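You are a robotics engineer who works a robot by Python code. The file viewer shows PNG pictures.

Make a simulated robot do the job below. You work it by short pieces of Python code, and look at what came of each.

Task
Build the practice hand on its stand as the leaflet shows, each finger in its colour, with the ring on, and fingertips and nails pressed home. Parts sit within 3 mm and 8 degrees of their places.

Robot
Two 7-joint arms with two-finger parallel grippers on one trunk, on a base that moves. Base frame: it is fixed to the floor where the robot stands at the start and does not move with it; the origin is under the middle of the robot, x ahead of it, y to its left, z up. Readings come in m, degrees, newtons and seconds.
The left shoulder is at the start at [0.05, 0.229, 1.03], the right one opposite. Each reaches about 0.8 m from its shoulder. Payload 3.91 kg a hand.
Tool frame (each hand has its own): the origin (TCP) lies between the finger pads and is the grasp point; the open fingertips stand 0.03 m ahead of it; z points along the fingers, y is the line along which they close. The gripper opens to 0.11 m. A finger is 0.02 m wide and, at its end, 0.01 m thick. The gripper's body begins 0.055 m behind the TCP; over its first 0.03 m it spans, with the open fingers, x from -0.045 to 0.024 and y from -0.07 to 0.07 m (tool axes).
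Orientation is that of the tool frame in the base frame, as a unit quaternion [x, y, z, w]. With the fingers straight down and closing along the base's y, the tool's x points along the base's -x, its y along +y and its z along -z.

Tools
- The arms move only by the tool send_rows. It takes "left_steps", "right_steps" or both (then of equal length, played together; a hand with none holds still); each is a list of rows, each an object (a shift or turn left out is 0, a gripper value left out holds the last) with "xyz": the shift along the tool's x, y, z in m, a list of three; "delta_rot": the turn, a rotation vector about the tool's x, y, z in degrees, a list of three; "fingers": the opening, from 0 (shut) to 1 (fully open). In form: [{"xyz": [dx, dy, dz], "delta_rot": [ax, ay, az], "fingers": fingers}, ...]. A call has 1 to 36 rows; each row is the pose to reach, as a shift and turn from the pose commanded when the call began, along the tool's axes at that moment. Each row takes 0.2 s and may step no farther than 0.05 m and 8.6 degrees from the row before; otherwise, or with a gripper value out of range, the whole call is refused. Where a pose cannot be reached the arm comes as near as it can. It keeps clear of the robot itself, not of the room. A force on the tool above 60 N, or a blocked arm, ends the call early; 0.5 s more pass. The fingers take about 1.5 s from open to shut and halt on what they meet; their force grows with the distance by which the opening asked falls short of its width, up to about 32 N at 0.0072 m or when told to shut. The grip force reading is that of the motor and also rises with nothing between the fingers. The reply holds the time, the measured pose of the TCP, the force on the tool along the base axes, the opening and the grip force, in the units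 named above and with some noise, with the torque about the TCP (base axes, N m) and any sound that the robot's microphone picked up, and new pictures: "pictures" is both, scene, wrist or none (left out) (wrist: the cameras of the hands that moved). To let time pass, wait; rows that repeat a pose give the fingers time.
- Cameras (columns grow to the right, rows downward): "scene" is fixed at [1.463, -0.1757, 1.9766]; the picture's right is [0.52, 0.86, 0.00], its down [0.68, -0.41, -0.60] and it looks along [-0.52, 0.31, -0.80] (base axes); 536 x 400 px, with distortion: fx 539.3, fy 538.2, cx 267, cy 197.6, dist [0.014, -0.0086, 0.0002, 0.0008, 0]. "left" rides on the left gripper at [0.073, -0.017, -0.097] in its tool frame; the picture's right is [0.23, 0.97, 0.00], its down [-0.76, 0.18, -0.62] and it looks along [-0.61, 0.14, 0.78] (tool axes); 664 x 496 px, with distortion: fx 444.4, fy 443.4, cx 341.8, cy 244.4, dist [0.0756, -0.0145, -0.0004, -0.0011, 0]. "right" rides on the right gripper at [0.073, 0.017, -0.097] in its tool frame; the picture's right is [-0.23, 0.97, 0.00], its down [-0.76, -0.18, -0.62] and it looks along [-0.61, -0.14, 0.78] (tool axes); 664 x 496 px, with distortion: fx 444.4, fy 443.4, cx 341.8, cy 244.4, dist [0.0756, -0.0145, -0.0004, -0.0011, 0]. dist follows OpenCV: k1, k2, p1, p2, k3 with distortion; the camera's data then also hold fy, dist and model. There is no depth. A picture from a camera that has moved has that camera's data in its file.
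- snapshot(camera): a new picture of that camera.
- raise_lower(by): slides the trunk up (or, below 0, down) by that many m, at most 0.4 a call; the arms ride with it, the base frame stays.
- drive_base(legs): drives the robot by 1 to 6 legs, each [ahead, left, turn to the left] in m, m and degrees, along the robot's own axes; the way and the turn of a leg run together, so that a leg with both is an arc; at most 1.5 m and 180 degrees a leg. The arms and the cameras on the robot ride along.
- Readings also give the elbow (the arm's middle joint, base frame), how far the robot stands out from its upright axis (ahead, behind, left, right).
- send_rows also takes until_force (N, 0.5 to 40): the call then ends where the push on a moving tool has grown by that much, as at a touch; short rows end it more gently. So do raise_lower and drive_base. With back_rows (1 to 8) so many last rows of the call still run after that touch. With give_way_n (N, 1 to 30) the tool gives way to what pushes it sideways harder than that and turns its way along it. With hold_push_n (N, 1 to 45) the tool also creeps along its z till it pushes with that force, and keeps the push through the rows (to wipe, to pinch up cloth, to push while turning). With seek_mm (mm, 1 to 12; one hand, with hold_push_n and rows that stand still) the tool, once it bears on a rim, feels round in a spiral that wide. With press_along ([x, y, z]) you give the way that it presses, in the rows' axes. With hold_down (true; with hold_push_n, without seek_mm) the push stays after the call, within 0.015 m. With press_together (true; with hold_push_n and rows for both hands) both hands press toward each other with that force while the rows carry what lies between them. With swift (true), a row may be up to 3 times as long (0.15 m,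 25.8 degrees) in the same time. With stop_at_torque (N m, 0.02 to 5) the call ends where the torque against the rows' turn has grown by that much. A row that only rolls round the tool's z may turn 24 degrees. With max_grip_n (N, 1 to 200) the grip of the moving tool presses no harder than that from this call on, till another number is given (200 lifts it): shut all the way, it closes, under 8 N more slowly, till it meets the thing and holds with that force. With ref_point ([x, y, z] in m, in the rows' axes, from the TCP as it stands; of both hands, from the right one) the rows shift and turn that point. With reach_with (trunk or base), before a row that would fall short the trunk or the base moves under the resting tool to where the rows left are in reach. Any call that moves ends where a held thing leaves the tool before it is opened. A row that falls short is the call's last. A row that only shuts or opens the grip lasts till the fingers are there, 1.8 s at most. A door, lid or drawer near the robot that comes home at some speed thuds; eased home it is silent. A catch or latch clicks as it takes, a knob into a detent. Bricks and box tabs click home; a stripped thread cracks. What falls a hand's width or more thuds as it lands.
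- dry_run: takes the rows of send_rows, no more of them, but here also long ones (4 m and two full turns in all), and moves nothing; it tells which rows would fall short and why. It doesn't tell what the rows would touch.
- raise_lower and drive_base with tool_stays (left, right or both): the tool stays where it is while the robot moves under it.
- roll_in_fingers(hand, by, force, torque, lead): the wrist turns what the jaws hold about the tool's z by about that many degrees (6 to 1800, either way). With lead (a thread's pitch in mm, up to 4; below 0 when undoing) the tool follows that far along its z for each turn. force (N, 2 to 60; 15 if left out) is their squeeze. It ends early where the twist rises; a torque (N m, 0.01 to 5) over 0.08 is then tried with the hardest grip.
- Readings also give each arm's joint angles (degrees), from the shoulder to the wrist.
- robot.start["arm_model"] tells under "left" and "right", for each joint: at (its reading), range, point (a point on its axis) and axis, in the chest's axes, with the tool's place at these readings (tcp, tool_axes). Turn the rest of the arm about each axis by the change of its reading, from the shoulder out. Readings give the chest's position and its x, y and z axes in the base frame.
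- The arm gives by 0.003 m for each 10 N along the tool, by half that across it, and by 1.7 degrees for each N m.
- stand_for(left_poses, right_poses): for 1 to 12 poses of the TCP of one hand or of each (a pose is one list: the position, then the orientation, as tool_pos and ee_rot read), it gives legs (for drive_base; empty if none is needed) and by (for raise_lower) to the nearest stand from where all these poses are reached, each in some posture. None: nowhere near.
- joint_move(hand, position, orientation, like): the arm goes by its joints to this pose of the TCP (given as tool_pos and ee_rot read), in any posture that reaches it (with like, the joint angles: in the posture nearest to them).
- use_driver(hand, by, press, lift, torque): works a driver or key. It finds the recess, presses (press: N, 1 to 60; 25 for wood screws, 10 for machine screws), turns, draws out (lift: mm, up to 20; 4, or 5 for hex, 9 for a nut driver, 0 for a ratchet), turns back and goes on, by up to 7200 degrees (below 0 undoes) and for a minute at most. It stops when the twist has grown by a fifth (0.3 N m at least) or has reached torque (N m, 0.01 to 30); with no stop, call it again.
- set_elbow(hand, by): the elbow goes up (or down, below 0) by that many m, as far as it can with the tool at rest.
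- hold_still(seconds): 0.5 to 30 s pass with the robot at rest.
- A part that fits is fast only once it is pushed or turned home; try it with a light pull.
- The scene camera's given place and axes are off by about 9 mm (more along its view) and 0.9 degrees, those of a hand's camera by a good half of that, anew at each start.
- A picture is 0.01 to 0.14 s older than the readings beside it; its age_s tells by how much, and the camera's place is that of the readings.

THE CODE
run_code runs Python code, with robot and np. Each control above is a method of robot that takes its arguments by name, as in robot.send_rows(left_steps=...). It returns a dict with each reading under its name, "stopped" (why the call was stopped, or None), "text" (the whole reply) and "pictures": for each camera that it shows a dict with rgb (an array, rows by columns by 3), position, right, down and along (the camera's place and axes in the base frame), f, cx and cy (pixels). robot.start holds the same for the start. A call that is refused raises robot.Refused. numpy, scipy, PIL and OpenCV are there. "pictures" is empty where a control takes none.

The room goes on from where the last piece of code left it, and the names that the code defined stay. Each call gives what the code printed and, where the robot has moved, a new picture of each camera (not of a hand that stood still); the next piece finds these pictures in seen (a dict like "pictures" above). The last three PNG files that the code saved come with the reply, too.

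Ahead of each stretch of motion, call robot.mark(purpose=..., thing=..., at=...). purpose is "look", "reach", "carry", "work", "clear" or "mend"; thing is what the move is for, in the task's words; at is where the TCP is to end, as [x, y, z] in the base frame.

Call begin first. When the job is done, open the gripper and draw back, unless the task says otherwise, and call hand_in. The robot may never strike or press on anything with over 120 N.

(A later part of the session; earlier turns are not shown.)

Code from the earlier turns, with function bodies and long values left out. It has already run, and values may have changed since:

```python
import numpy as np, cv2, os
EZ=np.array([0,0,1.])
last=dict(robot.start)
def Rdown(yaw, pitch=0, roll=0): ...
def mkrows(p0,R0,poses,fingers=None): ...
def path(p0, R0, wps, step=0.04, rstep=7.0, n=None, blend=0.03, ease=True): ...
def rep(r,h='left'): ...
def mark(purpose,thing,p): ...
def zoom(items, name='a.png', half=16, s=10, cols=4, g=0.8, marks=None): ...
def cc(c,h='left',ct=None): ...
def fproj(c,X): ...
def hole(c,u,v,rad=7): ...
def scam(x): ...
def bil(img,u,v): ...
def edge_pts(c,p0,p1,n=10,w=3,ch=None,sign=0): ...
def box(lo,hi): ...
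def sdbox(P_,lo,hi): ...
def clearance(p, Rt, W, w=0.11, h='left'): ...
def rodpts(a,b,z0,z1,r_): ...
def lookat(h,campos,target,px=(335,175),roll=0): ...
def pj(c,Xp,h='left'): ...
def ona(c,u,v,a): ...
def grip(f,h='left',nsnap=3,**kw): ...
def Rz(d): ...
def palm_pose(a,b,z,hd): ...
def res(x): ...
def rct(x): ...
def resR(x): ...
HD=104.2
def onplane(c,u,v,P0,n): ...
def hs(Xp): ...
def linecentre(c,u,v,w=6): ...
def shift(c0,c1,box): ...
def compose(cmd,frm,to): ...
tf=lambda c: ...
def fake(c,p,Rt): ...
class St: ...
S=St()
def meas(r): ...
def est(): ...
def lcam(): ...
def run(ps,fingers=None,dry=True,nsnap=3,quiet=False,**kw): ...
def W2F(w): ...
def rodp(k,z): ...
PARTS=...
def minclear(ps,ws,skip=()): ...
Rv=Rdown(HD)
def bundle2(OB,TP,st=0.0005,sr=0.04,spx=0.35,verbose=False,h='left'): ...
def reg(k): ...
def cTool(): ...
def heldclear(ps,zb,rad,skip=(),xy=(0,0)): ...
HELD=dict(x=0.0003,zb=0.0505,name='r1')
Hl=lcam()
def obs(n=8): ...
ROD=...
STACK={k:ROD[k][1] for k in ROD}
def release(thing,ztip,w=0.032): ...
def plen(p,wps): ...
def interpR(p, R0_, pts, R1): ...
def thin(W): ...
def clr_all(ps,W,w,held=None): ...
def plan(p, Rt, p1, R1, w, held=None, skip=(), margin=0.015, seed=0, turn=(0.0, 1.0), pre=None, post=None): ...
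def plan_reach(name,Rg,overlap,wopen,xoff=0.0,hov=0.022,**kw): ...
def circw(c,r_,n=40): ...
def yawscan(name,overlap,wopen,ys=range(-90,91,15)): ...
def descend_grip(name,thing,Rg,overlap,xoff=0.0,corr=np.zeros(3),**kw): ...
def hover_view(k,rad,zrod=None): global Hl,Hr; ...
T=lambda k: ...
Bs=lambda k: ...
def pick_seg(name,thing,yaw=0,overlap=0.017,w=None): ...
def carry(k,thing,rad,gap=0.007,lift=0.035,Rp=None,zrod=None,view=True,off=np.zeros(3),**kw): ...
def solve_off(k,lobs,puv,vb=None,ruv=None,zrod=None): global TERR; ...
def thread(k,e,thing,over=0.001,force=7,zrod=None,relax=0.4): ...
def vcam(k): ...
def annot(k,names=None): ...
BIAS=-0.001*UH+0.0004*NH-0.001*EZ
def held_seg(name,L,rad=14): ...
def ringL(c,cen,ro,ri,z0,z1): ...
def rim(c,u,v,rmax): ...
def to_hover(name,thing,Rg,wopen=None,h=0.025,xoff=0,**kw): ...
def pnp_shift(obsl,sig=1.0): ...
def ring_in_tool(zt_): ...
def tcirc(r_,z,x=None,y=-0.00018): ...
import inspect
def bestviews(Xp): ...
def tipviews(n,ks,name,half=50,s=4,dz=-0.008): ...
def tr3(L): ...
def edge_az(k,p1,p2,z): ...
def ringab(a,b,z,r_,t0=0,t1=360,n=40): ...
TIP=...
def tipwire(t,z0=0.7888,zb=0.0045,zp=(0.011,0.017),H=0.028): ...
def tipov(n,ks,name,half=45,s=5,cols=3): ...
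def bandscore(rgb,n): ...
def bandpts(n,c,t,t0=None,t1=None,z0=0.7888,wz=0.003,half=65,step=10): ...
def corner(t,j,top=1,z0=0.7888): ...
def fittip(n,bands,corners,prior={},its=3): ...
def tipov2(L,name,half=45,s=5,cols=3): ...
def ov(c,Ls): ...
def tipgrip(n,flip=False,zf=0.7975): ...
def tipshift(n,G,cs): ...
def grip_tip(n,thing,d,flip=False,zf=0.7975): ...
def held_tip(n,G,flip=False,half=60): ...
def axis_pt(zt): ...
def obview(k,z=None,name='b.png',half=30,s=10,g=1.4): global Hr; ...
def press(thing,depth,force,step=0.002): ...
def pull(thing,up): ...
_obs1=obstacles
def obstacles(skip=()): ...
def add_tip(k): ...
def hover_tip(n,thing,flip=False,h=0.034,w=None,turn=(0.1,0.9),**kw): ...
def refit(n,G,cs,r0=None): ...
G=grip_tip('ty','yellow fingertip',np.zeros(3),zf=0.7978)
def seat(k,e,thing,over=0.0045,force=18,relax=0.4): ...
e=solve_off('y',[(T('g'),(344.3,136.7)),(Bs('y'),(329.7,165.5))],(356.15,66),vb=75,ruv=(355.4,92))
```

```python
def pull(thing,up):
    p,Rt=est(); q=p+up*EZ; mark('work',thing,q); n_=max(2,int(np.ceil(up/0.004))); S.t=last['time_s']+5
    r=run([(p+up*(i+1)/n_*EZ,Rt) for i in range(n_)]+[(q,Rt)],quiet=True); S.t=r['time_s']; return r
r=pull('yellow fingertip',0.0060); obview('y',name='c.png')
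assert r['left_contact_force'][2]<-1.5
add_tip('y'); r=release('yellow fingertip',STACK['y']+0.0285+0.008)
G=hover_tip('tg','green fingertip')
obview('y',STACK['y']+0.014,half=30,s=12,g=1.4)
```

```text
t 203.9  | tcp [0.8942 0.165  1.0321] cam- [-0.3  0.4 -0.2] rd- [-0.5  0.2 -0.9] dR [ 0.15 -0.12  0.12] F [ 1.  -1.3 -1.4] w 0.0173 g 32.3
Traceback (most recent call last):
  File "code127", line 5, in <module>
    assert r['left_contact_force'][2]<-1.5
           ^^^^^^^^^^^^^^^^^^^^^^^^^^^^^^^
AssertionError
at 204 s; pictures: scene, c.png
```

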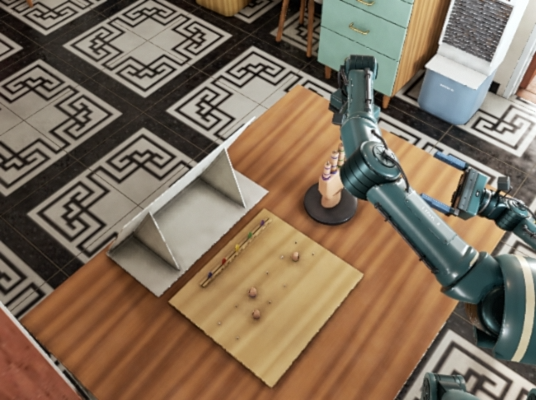

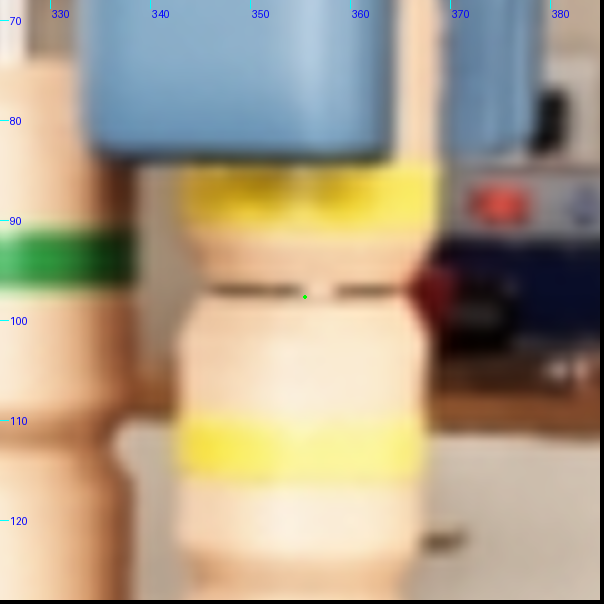

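```python
p,Rt=est(); mark('work','yellow fingertip',p+0.0016*EZ); S.t=last['time_s']+5; r=run([(p+0.0016*EZ,Rt)],quiet=True); S.t=r['time_s']; obview('y',name='c.png')
assert r['left_contact_force'][2]<-2.5
add_tip('y'); r=release('yellow fingertip',STACK['y']+0.0285+0.008)
G=hover_tip('tg','green fingertip')
obview('y',STACK['y']+0.014,half=30,s=12,g=1.4)
```

```text
t 204.3  | tcp [0.8942 0.165  1.0337] cam- [-0.4  0.5 -1.7] rd- [-0.6  0.2 -2.5] dR [ 0.1  -0.24  0.12] F [ 2.1 -1.4 -4.7] w 0.0173 g 31.8
t 205.8  | tcp [0.8942 0.165  1.0595] cam- [0.7 1.7 1.1] rd- [-0.8 -0.6  1.9] dR [0.46 0.07 0.1 ] F [ 0.8 -0.2 -0.7] w 0.0323 g 0.1
plan length 0.322 (straight 0.303) violation 0.0 mm, ends 14 34
11 [16. 25. 27. 31. 53. 62. 69. 62. 34. 21. 18.]
t 208.5  | tcp [ 0.9286 -0.0761  0.8617] cam- [-0.4  0.6 -0. ] rd- [-0.8 -0.5  1.9] dR [ 0.31  0.15 -0.25] F [ 0.2 -1.  -0.2] w 0.0323 g 0.1
   j [-33, 67, 36, 93, 71, -92, -4] el [ 1.133 -0.295  1.046] chz 1.1489 {}
at 208 s; pictures: scene, left, c.png, a.png, b.png
```

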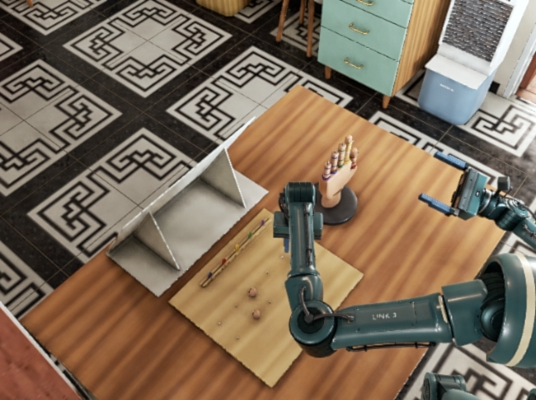

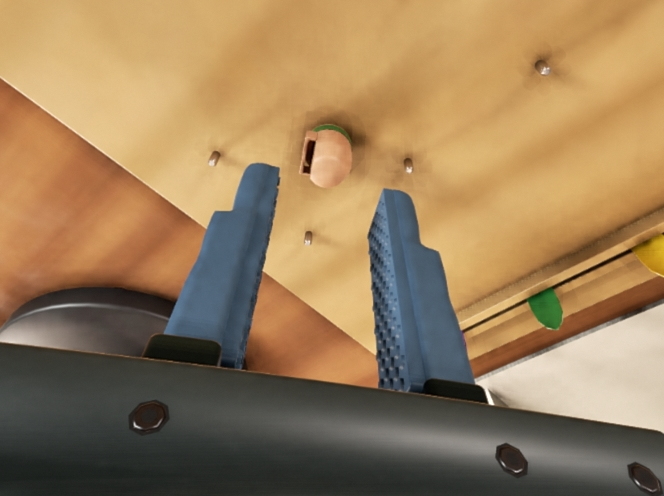

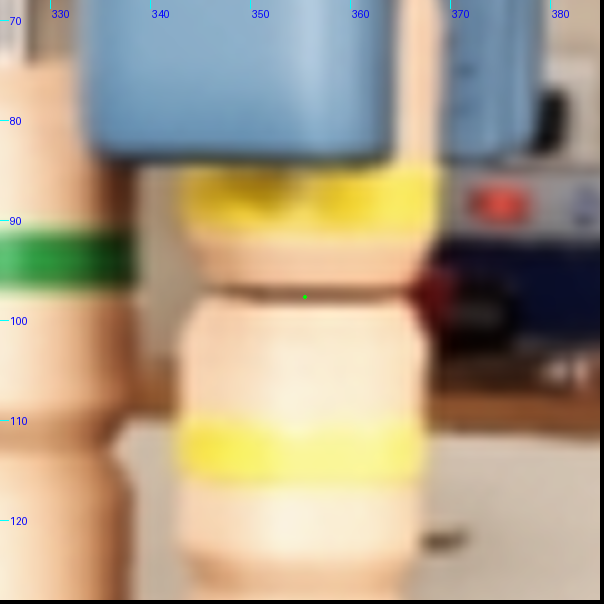

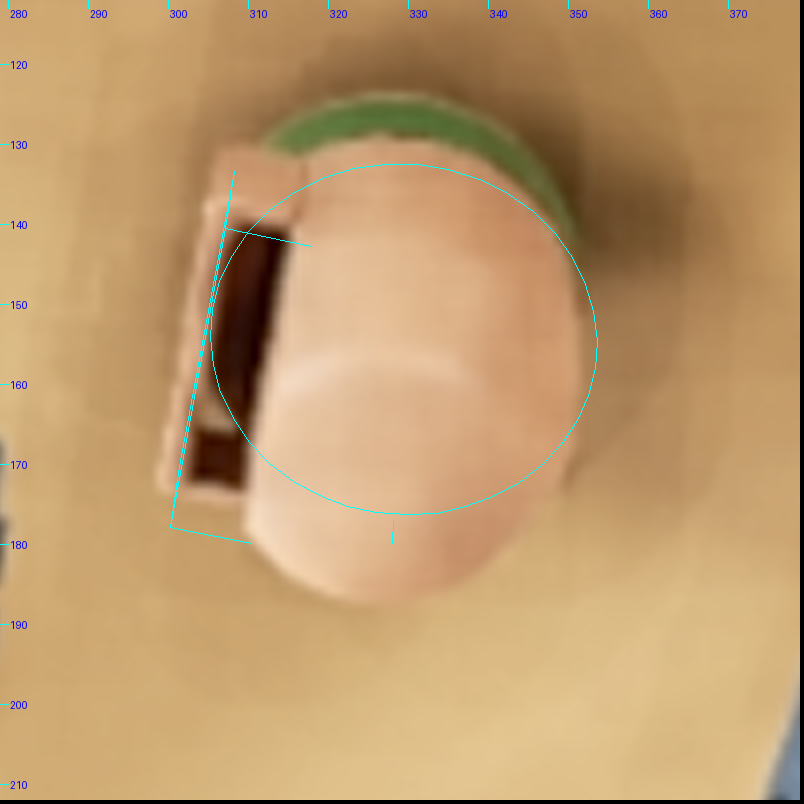

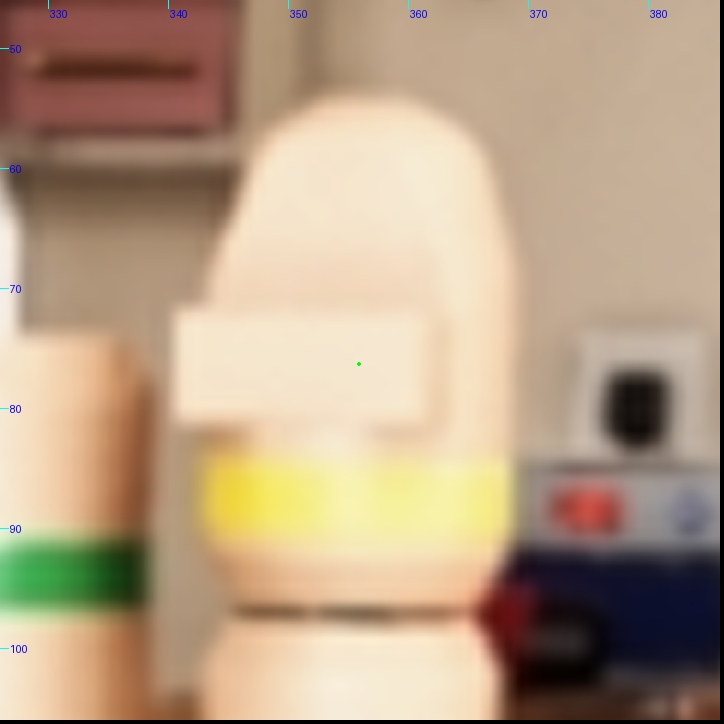

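```python
refit('tg',G,[(-1,(304.5,137)),(1,(298.3,173.2))],r0=0.0093)
assert abs(TIP['tg']['az']-36.1)<4
G=grip_tip('tg','green fingertip',np.zeros(3),zf=0.7975)
t_=held_tip('tg',G)
```

```text
tg {'a': 0.9302, 'b': -0.0769, 'r': 9.3, 'az': 36.7, 'd': 10.1, 'w': 15.4, 'zb': 8.7, 'zt': 16.8} rms 0.06 [9]
clear [27. 13.  6.  4.]
t 210.4  | tcp [ 0.9305 -0.0767  0.8277] cam- [0.2 0.3 1.3] rd- [-1.1 -0.7  1. ] dR [ 0.29  0.21 -0.19] F [ 0.  -1.1  0.5] w 0.0176 g 31.8
   j [-34, 67, 31, 92, 71, -86, -3] el [ 1.136 -0.295  1.047] chz 1.1476 {}
held tg x,y,zb mm [-0.76  0.17 38.93] n 15 rms 0.33 free r 9.15 [-0.57  0.21 38.93]
at 210 s; pictures: scene, left, b.png, a.png, c.png
```

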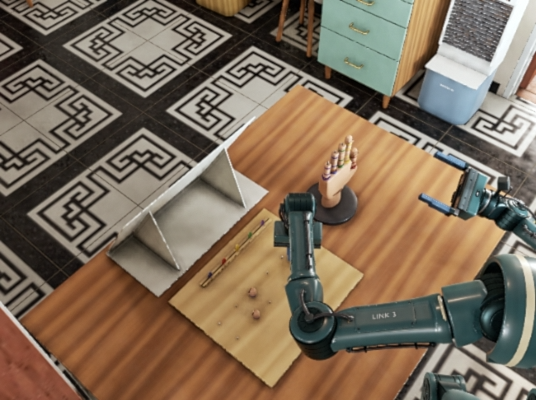

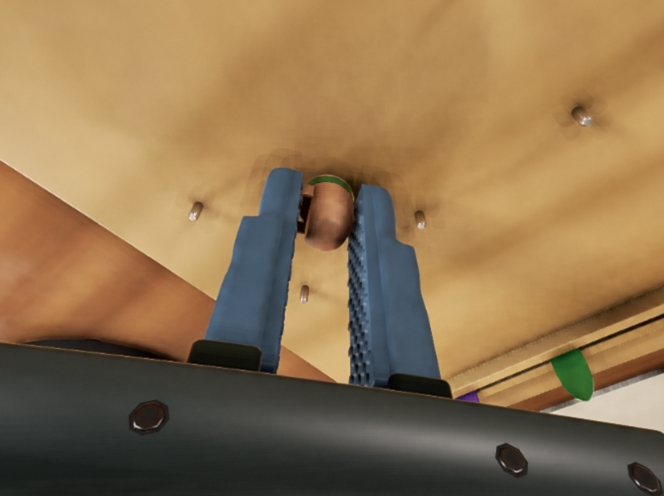

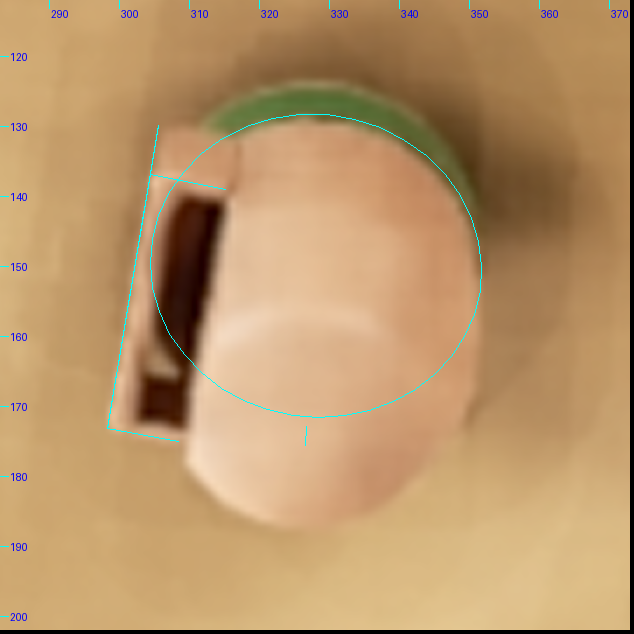

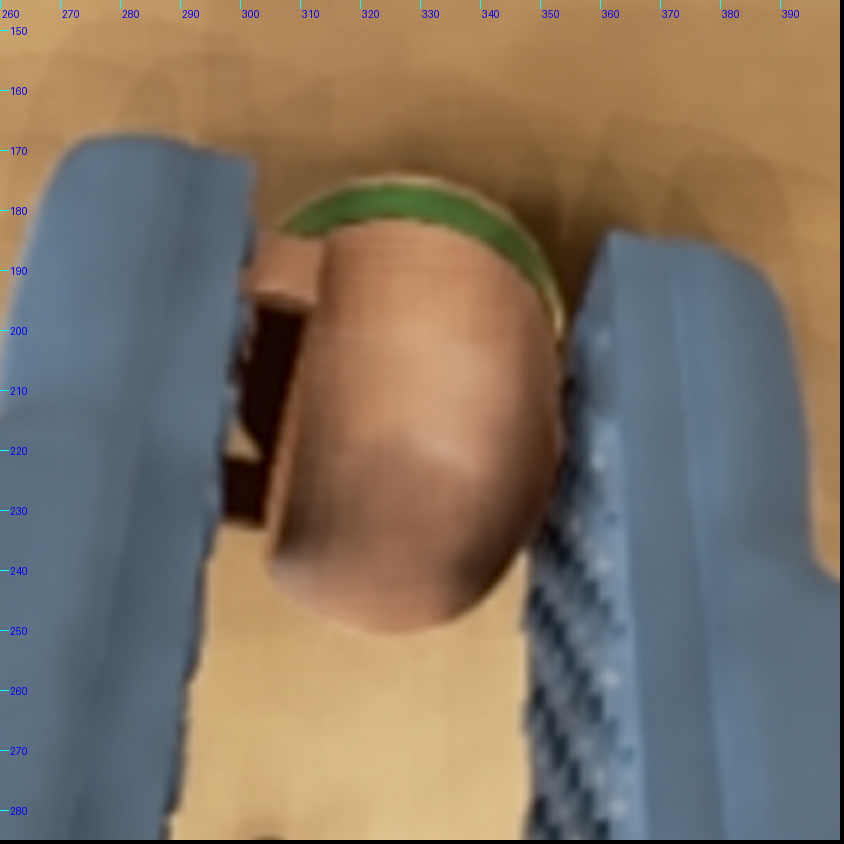

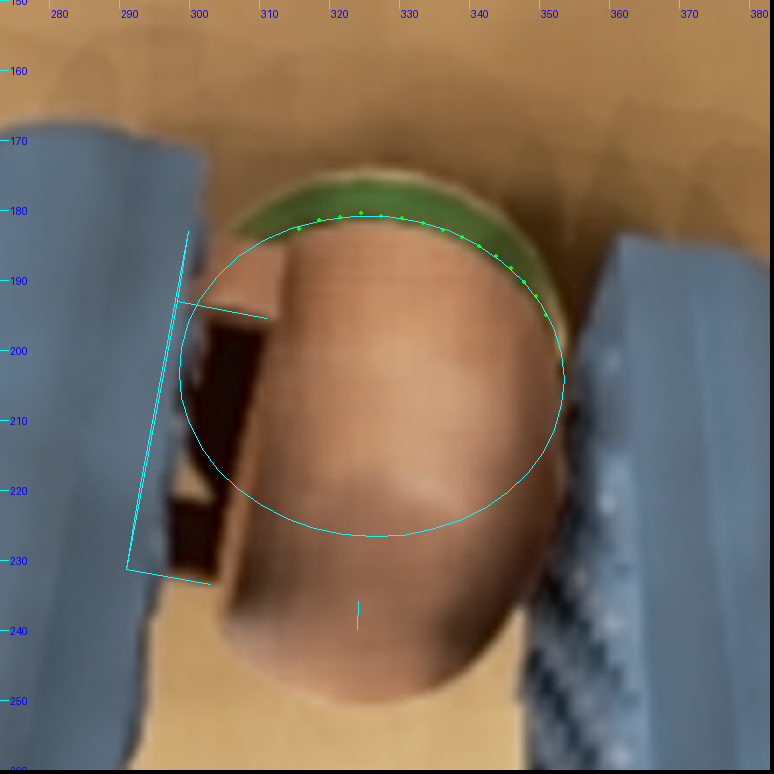

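```python
HELD['y']=0.00025; HELD['x']=-0.0006
r=carry('g','green fingertip',0.0092,gap=0.005,off=BIAS,turn=(0.0,0.8))
```

```text
plan length 0.322 (straight 0.307) violation 0.0 mm, ends 37 20
rows 14 clear [13. 28. 54. 77. 66. 62. 52. 30. 25. 25. 18. 10.  5.  2.]
t 213.7  | tcp [0.8922 0.1398 1.0607] cam- [-0.2  0.7  0.7] rd- [-0.6 -1.6  0.9] dR [-0.05 -0.01 -0.03] F [-1.3  0.2  1.1] w 0.0176 g 31.9
   j [-49, 126, 38, 61, 118, -87, -39] el [ 1.075 -0.099  1.261] chz 1.1471 {}
pred tips {'p': [358.4, 21.9], 'b': [342.7, 114.7], 'g': [328.0, 187.2], 'y': [317.6, 215.6], 'r': [312.4, 192.1]} 
pred bases {'p': [357.7, 15.1], 'b': [342.7, 104.3], 'g': [328.7, 174.1], 'y': [318.5, 203.6], 'r': [313.2, 183.2]}
observer: rod tip pred [325.1  59.5] part bottom pred [323.5  53. ]
at 214 s; pictures: scene, left, a.png, b.png
```

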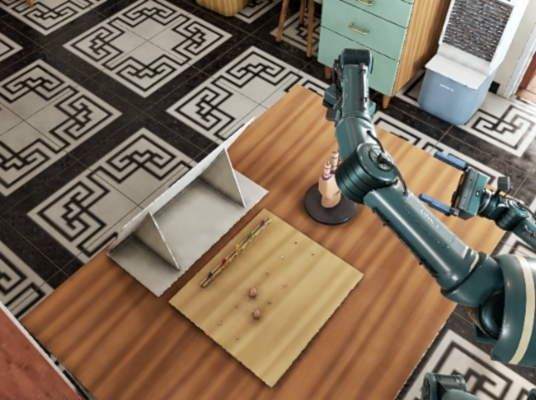

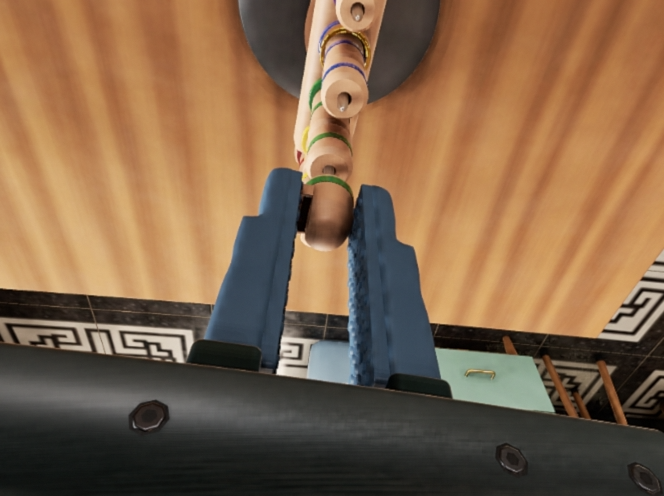

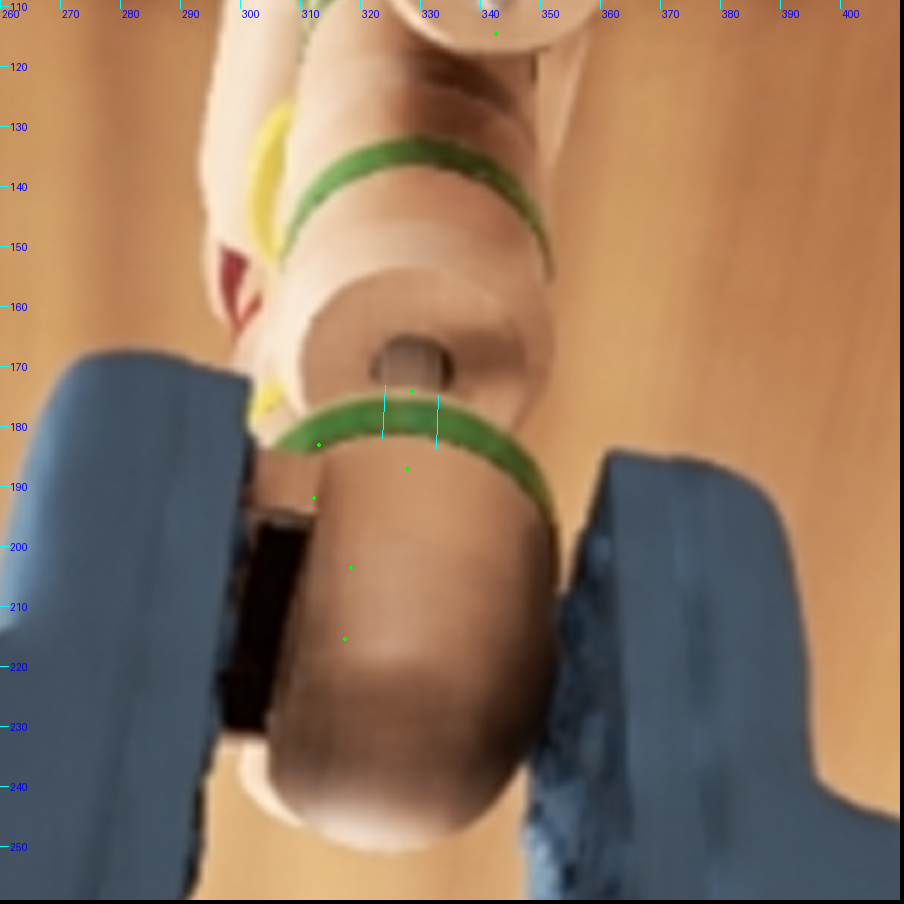

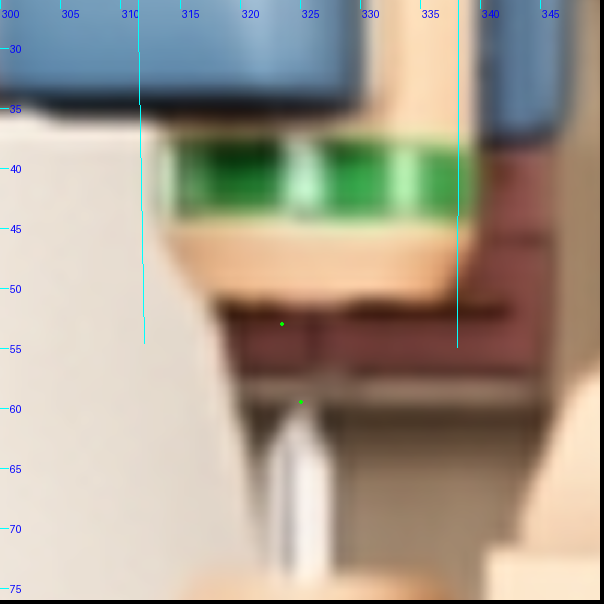

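```python
zoom([(Hl,342,105,[]),(Hl,358,20,[])],half=16,s=10,name='a.png')
e=solve_off('g',[(T('b'),(342.3,109.5)),(Bs('g'),(328.5,170.3))],(326.4,41),vb=51.3,ruv=(325,68))
assert np.linalg.norm(e[:2])<0.002
r=seat('g',e,'green fingertip'); obview('g')
```

```text
tool err u,n,z [ 1.62 -0.48  0.29] dx,dzb [-0.55 -0.66] part-rod u,n,z [ 1.12 -0.09  5.08] res [ 0.1  0.1 -0.2 -0.5 -0.4  0.3 -0.6  1.   0.2 -0.9 -0.7] du -0.14
t 215.8  | tcp [0.8921 0.139  1.0416] cam- [0.8 0.4 5.3] rd- [-1.6 -1.2  5.5] dR [-0.03  0.24 -0.16] F [-1.  -1.4  7.9] w 0.0176 g 32.6
   j [-50, 125, 38, 63, 117, -85, -39] el [ 1.072 -0.104  1.256] chz 1.1473 {'heard': 'snap'}
dropped 19.1; seat at 14.6 mm
at 216 s; pictures: scene, left, a.png, b.png
```

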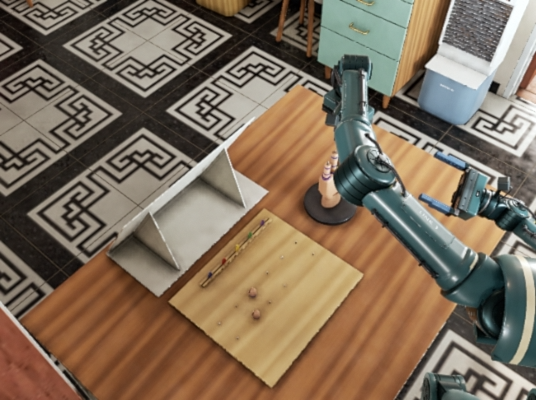

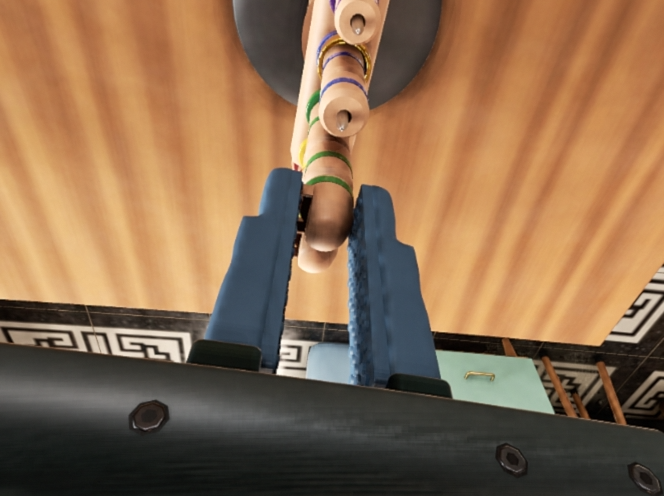

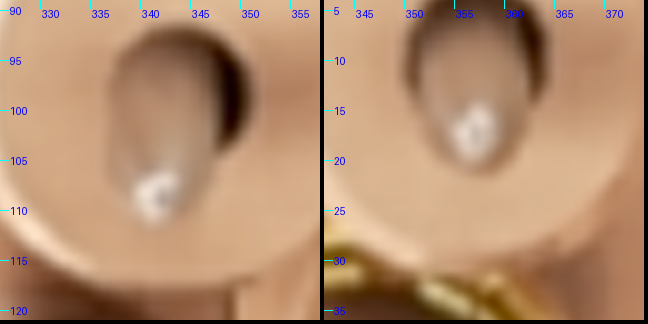

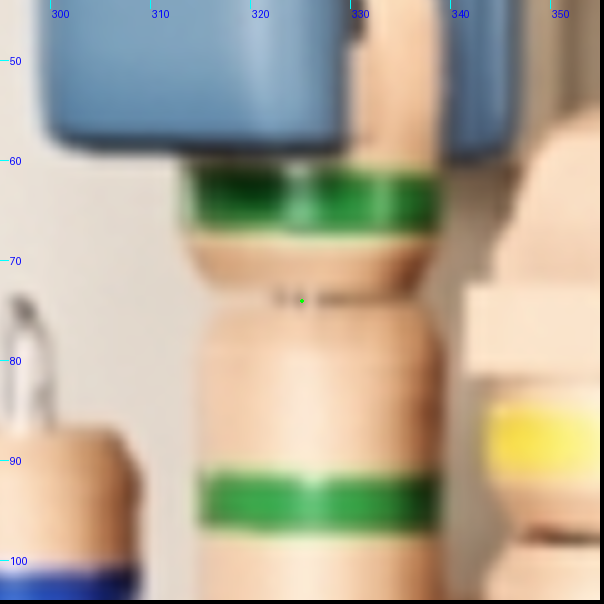

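```python
r=pull('green fingertip',0.0073); obview('g',name='c.png')
assert r['left_contact_force'][2]<-2.0
add_tip('g'); r=release('green fingertip',STACK['g']+0.0285+0.008)
G=hover_tip('tb','blue fingertip',flip=True)
obview('g',STACK['g']+0.014,half=30,s=12,g=1.4)
```

```text
t 216.4  | tcp [0.8921 0.139  1.0489] cam- [ 0.  -0.1 -2.2] rd- [-1.7 -1.1 -1.8] dR [-0.17 -0.07 -0.09] F [-0.9 -0.2 -3.6] w 0.0176 g 32.0
t 217.9  | tcp [0.8921 0.139  1.0746] cam- [-0.1  2.2  0.9] rd- [-0.4  0.9  2.1] dR [-0.14 -0.05 -0.09] F [ 0.   0.4 -0.6] w 0.032 g 0.1
plan length 0.411 (straight 0.409) violation 0.0 mm, ends 13 33
13 [ 15.  27.  35.  57.  89. 106. 122. 113.  89.  56.  34.  21.  17.]
t 220.9  | tcp [ 0.9114 -0.2196  0.8616] cam- [0.7 0.3 0.6] rd- [0.5 0.7 0.6] dR [ 0.18 -0.02 -0.3 ] F [-1.1 -0.5  0.4] w 0.032 g 0.0
   j [-41, 54, 60, 86, 62, -100, -49] el [ 1.187 -0.33   1.012] chz 1.1472 {}
at 221 s; pictures: scene, left, c.png, a.png, b.png
```

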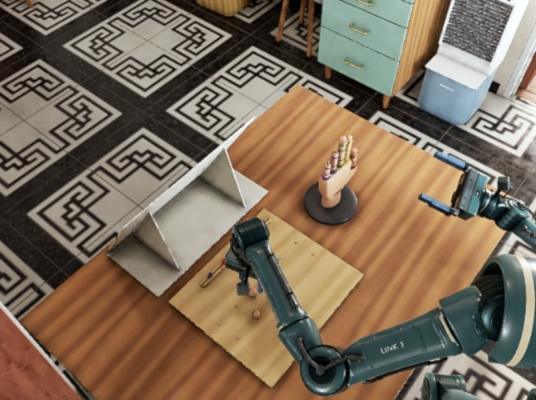

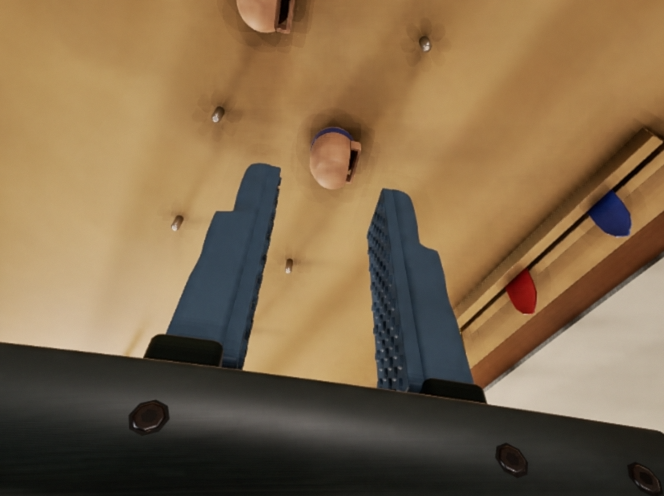

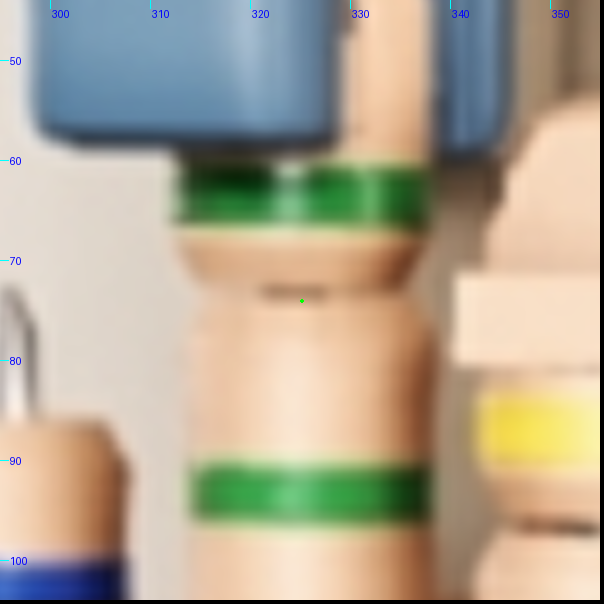

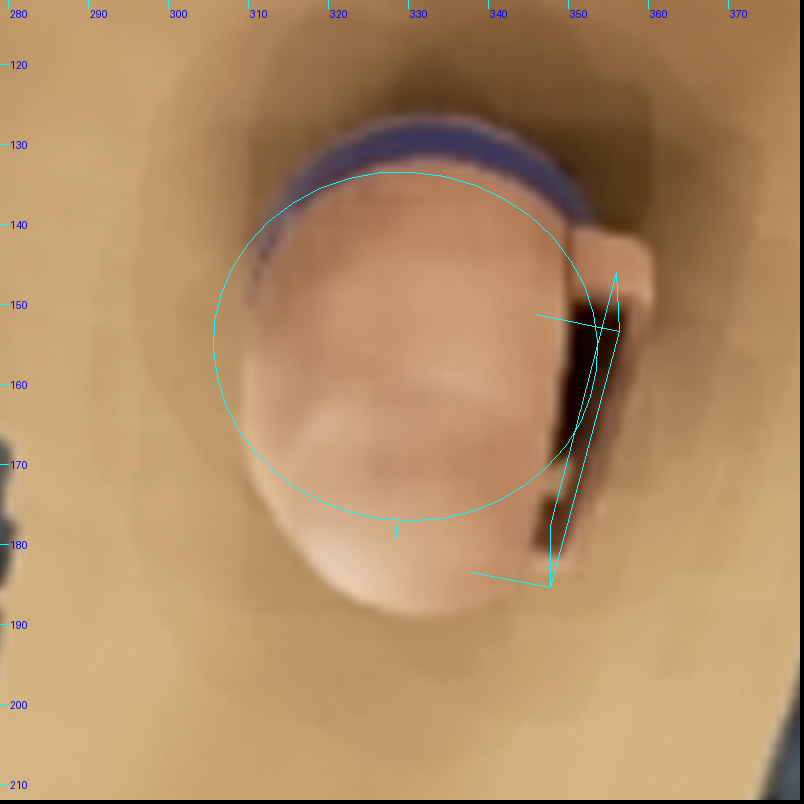

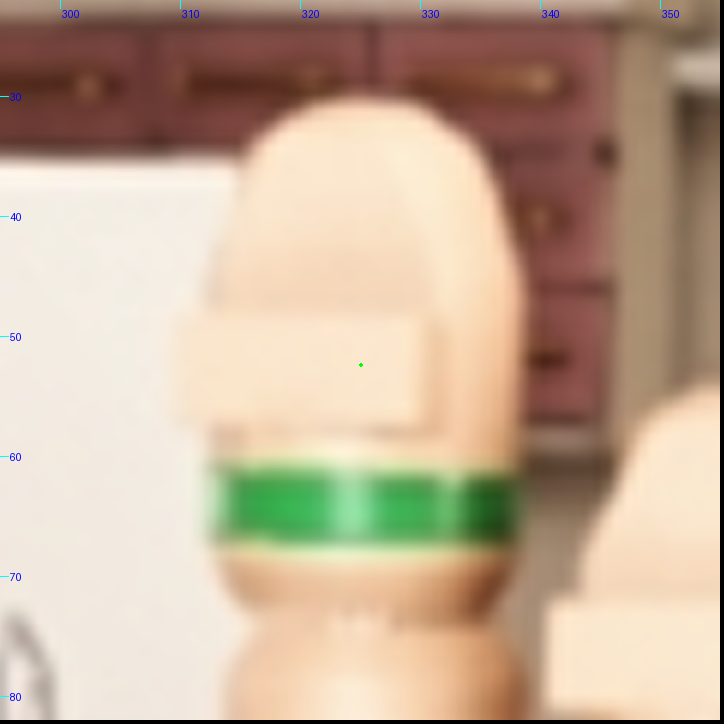

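```python
refit('tb',G,[(1,(360.7,149.5)),(-1,(351.5,183.7))],r0=0.0088)
assert abs(TIP['tb']['az']-195.9)<4
G=grip_tip('tb','blue fingertip',np.zeros(3),flip=True,zf=0.7975)
t_=held_tip('tb',G)
```

```text
tb {'a': 0.9107, 'b': -0.2215, 'r': 8.8, 'az': 195.9, 'd': 9.2, 'w': 15.1, 'zb': 8.7, 'zt': 16.8} rms 0.06 [11]
clear [28. 20. 16. 15.]
t 222.7  | tcp [ 0.9104 -0.2215  0.8274] cam- [-0.4  0.5 -0.9] rd- [-2.4 -0.2 -0.5] dR [ 0.17 -0.04 -0.21] F [-0.  -0.4  0.3] w 0.0172 g 32.0
   j [-40, 53, 55, 82, 62, -94, -50] el [ 1.19  -0.328  1.004] chz 1.1458 {}
held tb x,y,zb mm [-0.42 -0.38 38.61] n 18 rms 0.49 free r 9.35 [-0.99 -0.24 38.61]
at 223 s; pictures: scene, left, b.png, a.png, c.png
```

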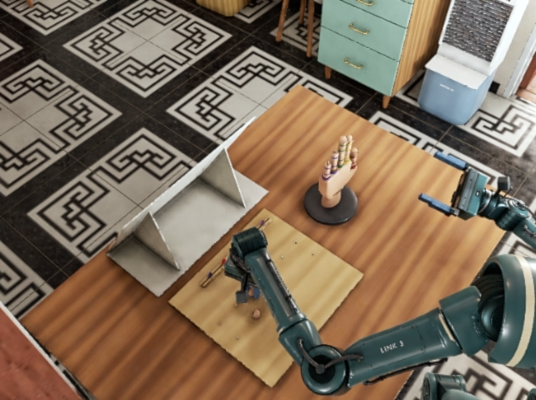

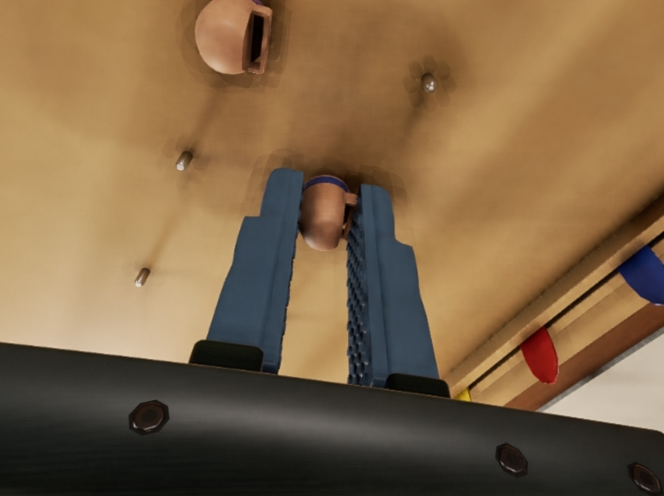

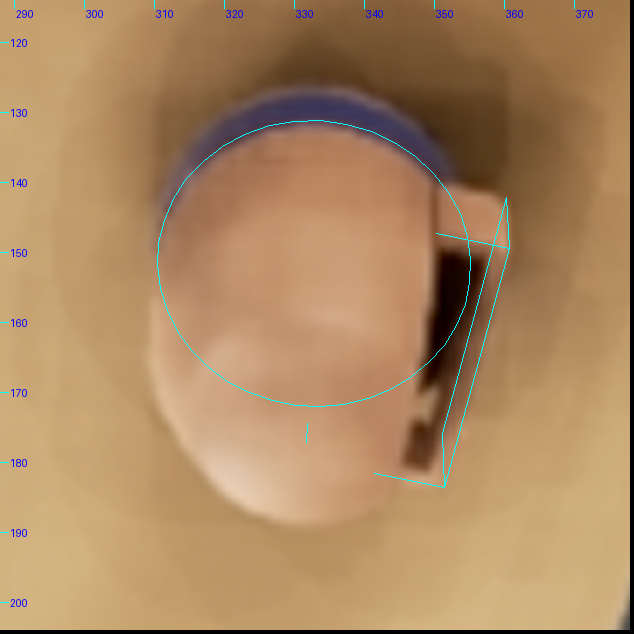

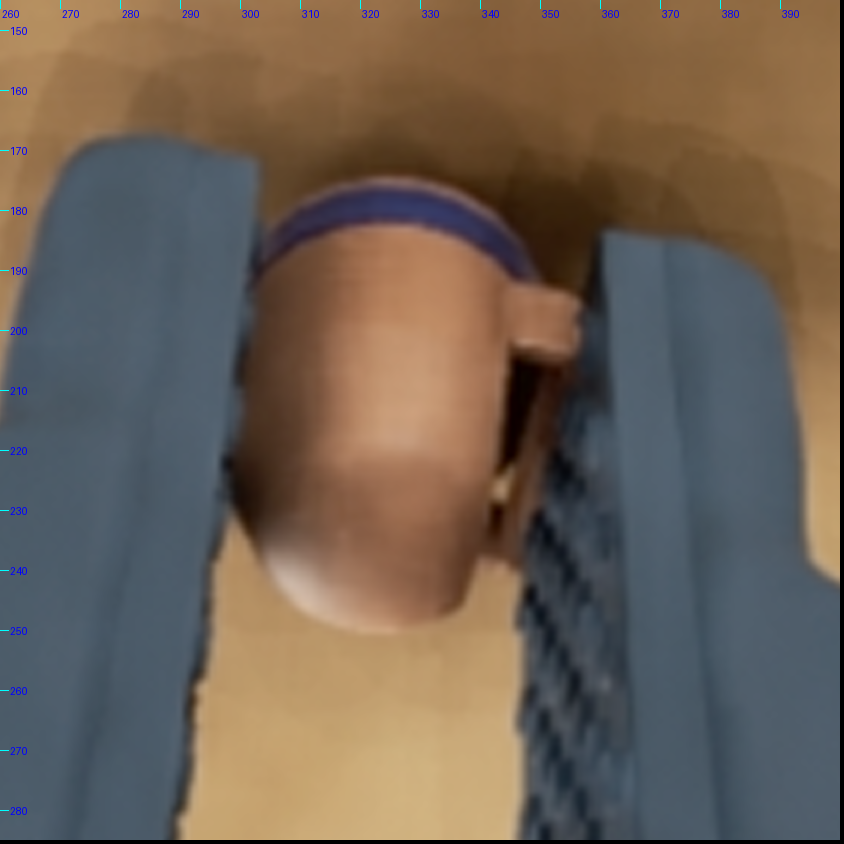

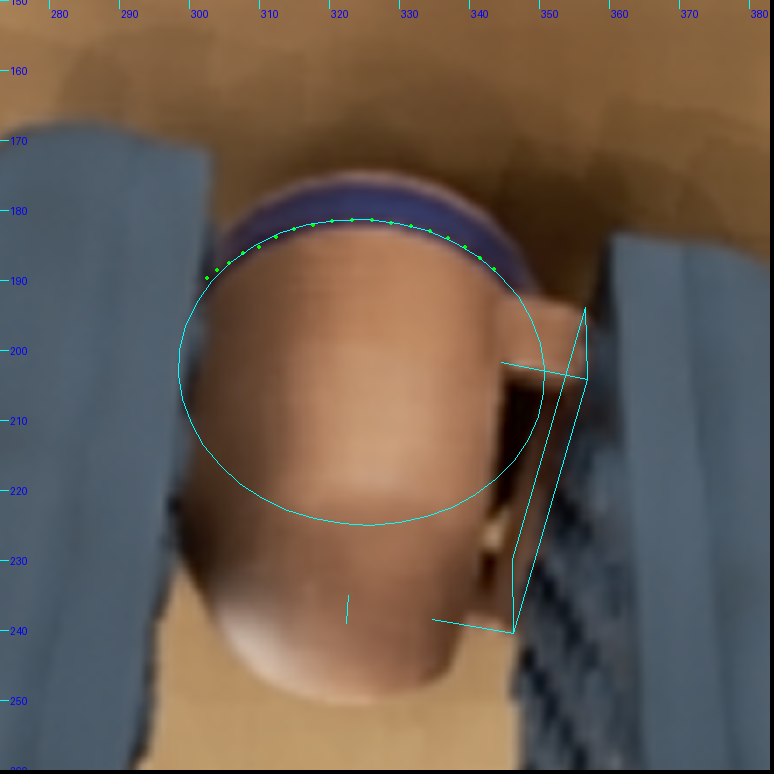

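```python
HELD['y']=-0.0003; HELD['x']=-0.0006
Rf=Rdown(HD+180)
exec(inspect.getsource(_obs1).replace('def obstacles','def _unused')) if False else None
def carry(k,thing,rad,gap=0.007,lift=0.035,Rp=None,zrod=None,view=True,off=np.zeros(3),go=True,**kw):
    Rp=Rv if Rp is None else Rp; zrod=zrod or ROD[k][2]
    PARTS.pop(HELD['name'],None); p,Rt=est(); hov=rodp(k,zrod+gap+HELD['zb'])-Rp@[HELD['x'],HELD.get('y',0),0]+off; w=last['left_gripper_width']
    wps=[(p+lift*EZ,Rt)]+plan(p+lift*EZ,Rt,hov+0.016*EZ,Rp,w,held=(HELD['zb'],rad),margin=0.025,**kw)+[(hov+0.008*EZ,Rp)]
    ps=[(p+0.006*EZ,Rt)]+path(p+0.006*EZ,Rt,wps,step=0.04,rstep=7.8,blend=0.03)+[(hov+0.003*EZ,Rp),(hov,Rp)]; print('rows',len(ps),'clear',(clr_all(ps,obstacles(),w,(HELD['zb'],rad))*1000).round(0))
    if not go: print(robot.dry_run(left_steps=mkrows(S.p,S.R,ps))['text']); return ps
    mark('carry',thing,hov); r=run(ps,nsnap=4)
    if view: hover_view(k,rad,zrod)
    return r
r=carry('b','blue fingertip',0.0089,gap=0.005,Rp=Rf,off=BIAS,turn=(0.0,1.0))
```

```text
plan length 0.396 (straight 0.396) violation 0.0 mm, ends 34 6
rows 26 clear [ 24.  30.  48.  53.  56.  64.  73.  84.  93. 103.  95.  88.  79.  69.
  65.  58.  43.  31.  23.  18.  19.  12.   9.   6.   6.   3.]
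t 228.2  | tcp [0.8902 0.1171 1.0513] cam- [0.6 0.4 1. ] rd- [-2.1 -1.2  1.7] dR [ 0.31  0.01 -0.11] F [ 0.5  0.5 -0.2] w 0.0172 g 32.2
   j [-45, 123, 33, 65, 118, -85, 140] el [ 1.075 -0.121  1.259] chz 1.1448 {}
pred tips {'p': [315.5, 205.1], 'b': [325.3, 182.6], 'g': [339.6, 131.8], 'y': [356.9, 36.4]} 
pred bases {'p': [316.6, 192.8], 'b': [326.0, 169.8], 'g': [339.7, 119.4], 'y': [356.1, 28.7]}
observer: rod tip pred [296.   72.8] part bottom pred [294.3  66.6]
at 228 s; pictures: scene, left, a.png, b.png
```

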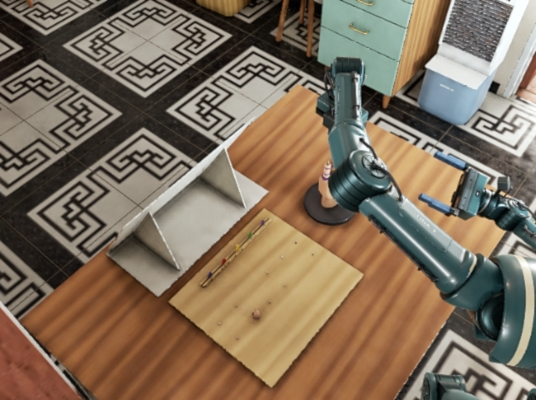

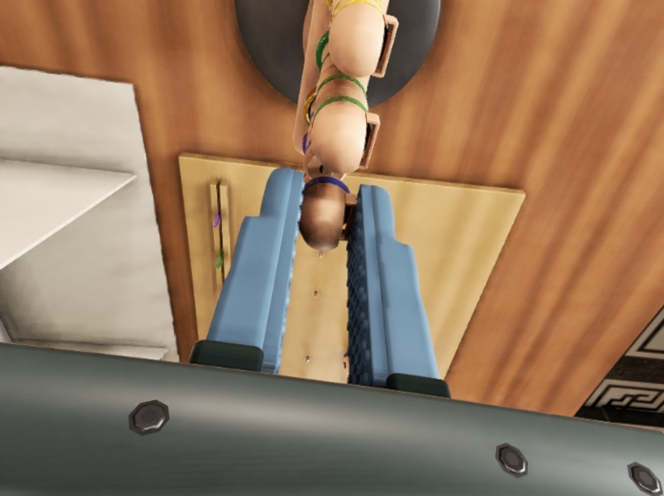

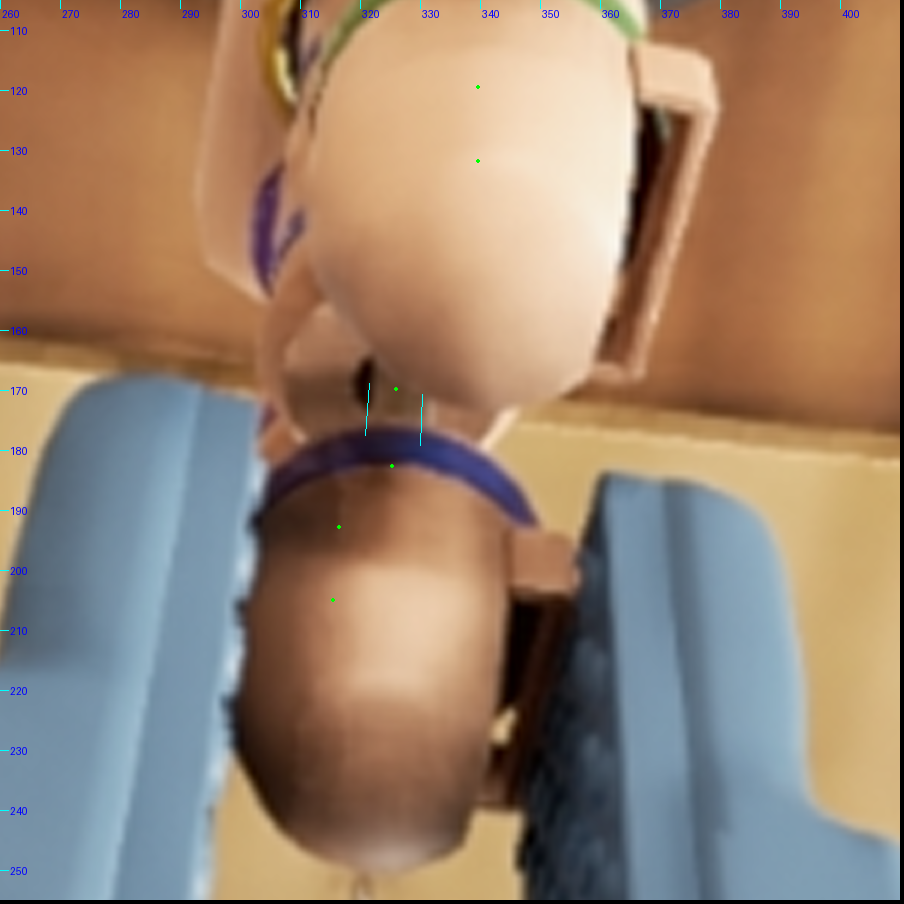

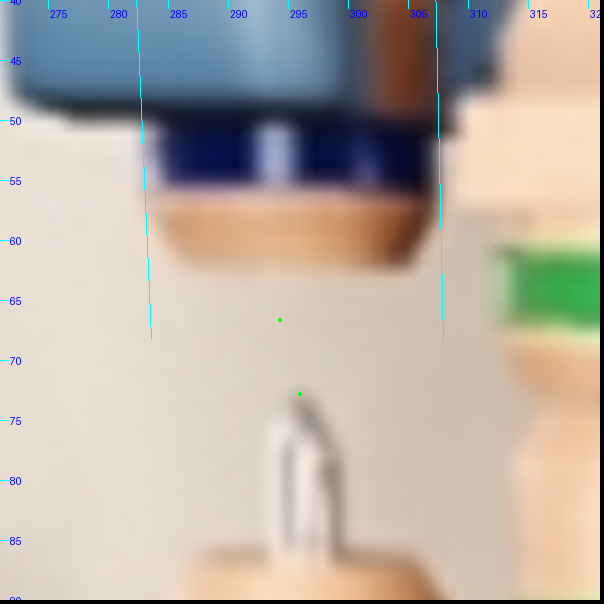

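```python
e=solve_off('b',[(Bs('b'),(326.8,168.5))],(294.8,53),vb=62.3,ruv=(296.4,82))
assert np.linalg.norm(e[:2])<0.002
r=seat('b',e,'blue fingertip'); obview('b')
```

```text
tool err u,n,z [ 0.33 -0.32  1.8 ] dx,dzb [-0.01 -0.91] part-rod u,n,z [-0.48  0.11  6.86] res [-0.  -0.1  0.   0.4 -0.3  0.2  1.2 -0.  -0.9] du 0.1
t 230.1  | tcp [0.89   0.1177 1.0305] cam- [-0.3 -1.1  5.2] rd- [-0.3 -0.2  5.8] dR [ 0.21  0.22 -0.13] F [-0.9 -2.   8.6] w 0.0172 g 32.2
   j [-46, 122, 32, 66, 117, -83, 140] el [ 1.069 -0.122  1.252] chz 1.1456 {'heard': 'snap'}
dropped 20.8; seat at 16.3 mm
at 230 s; pictures: scene, left, b.png
```

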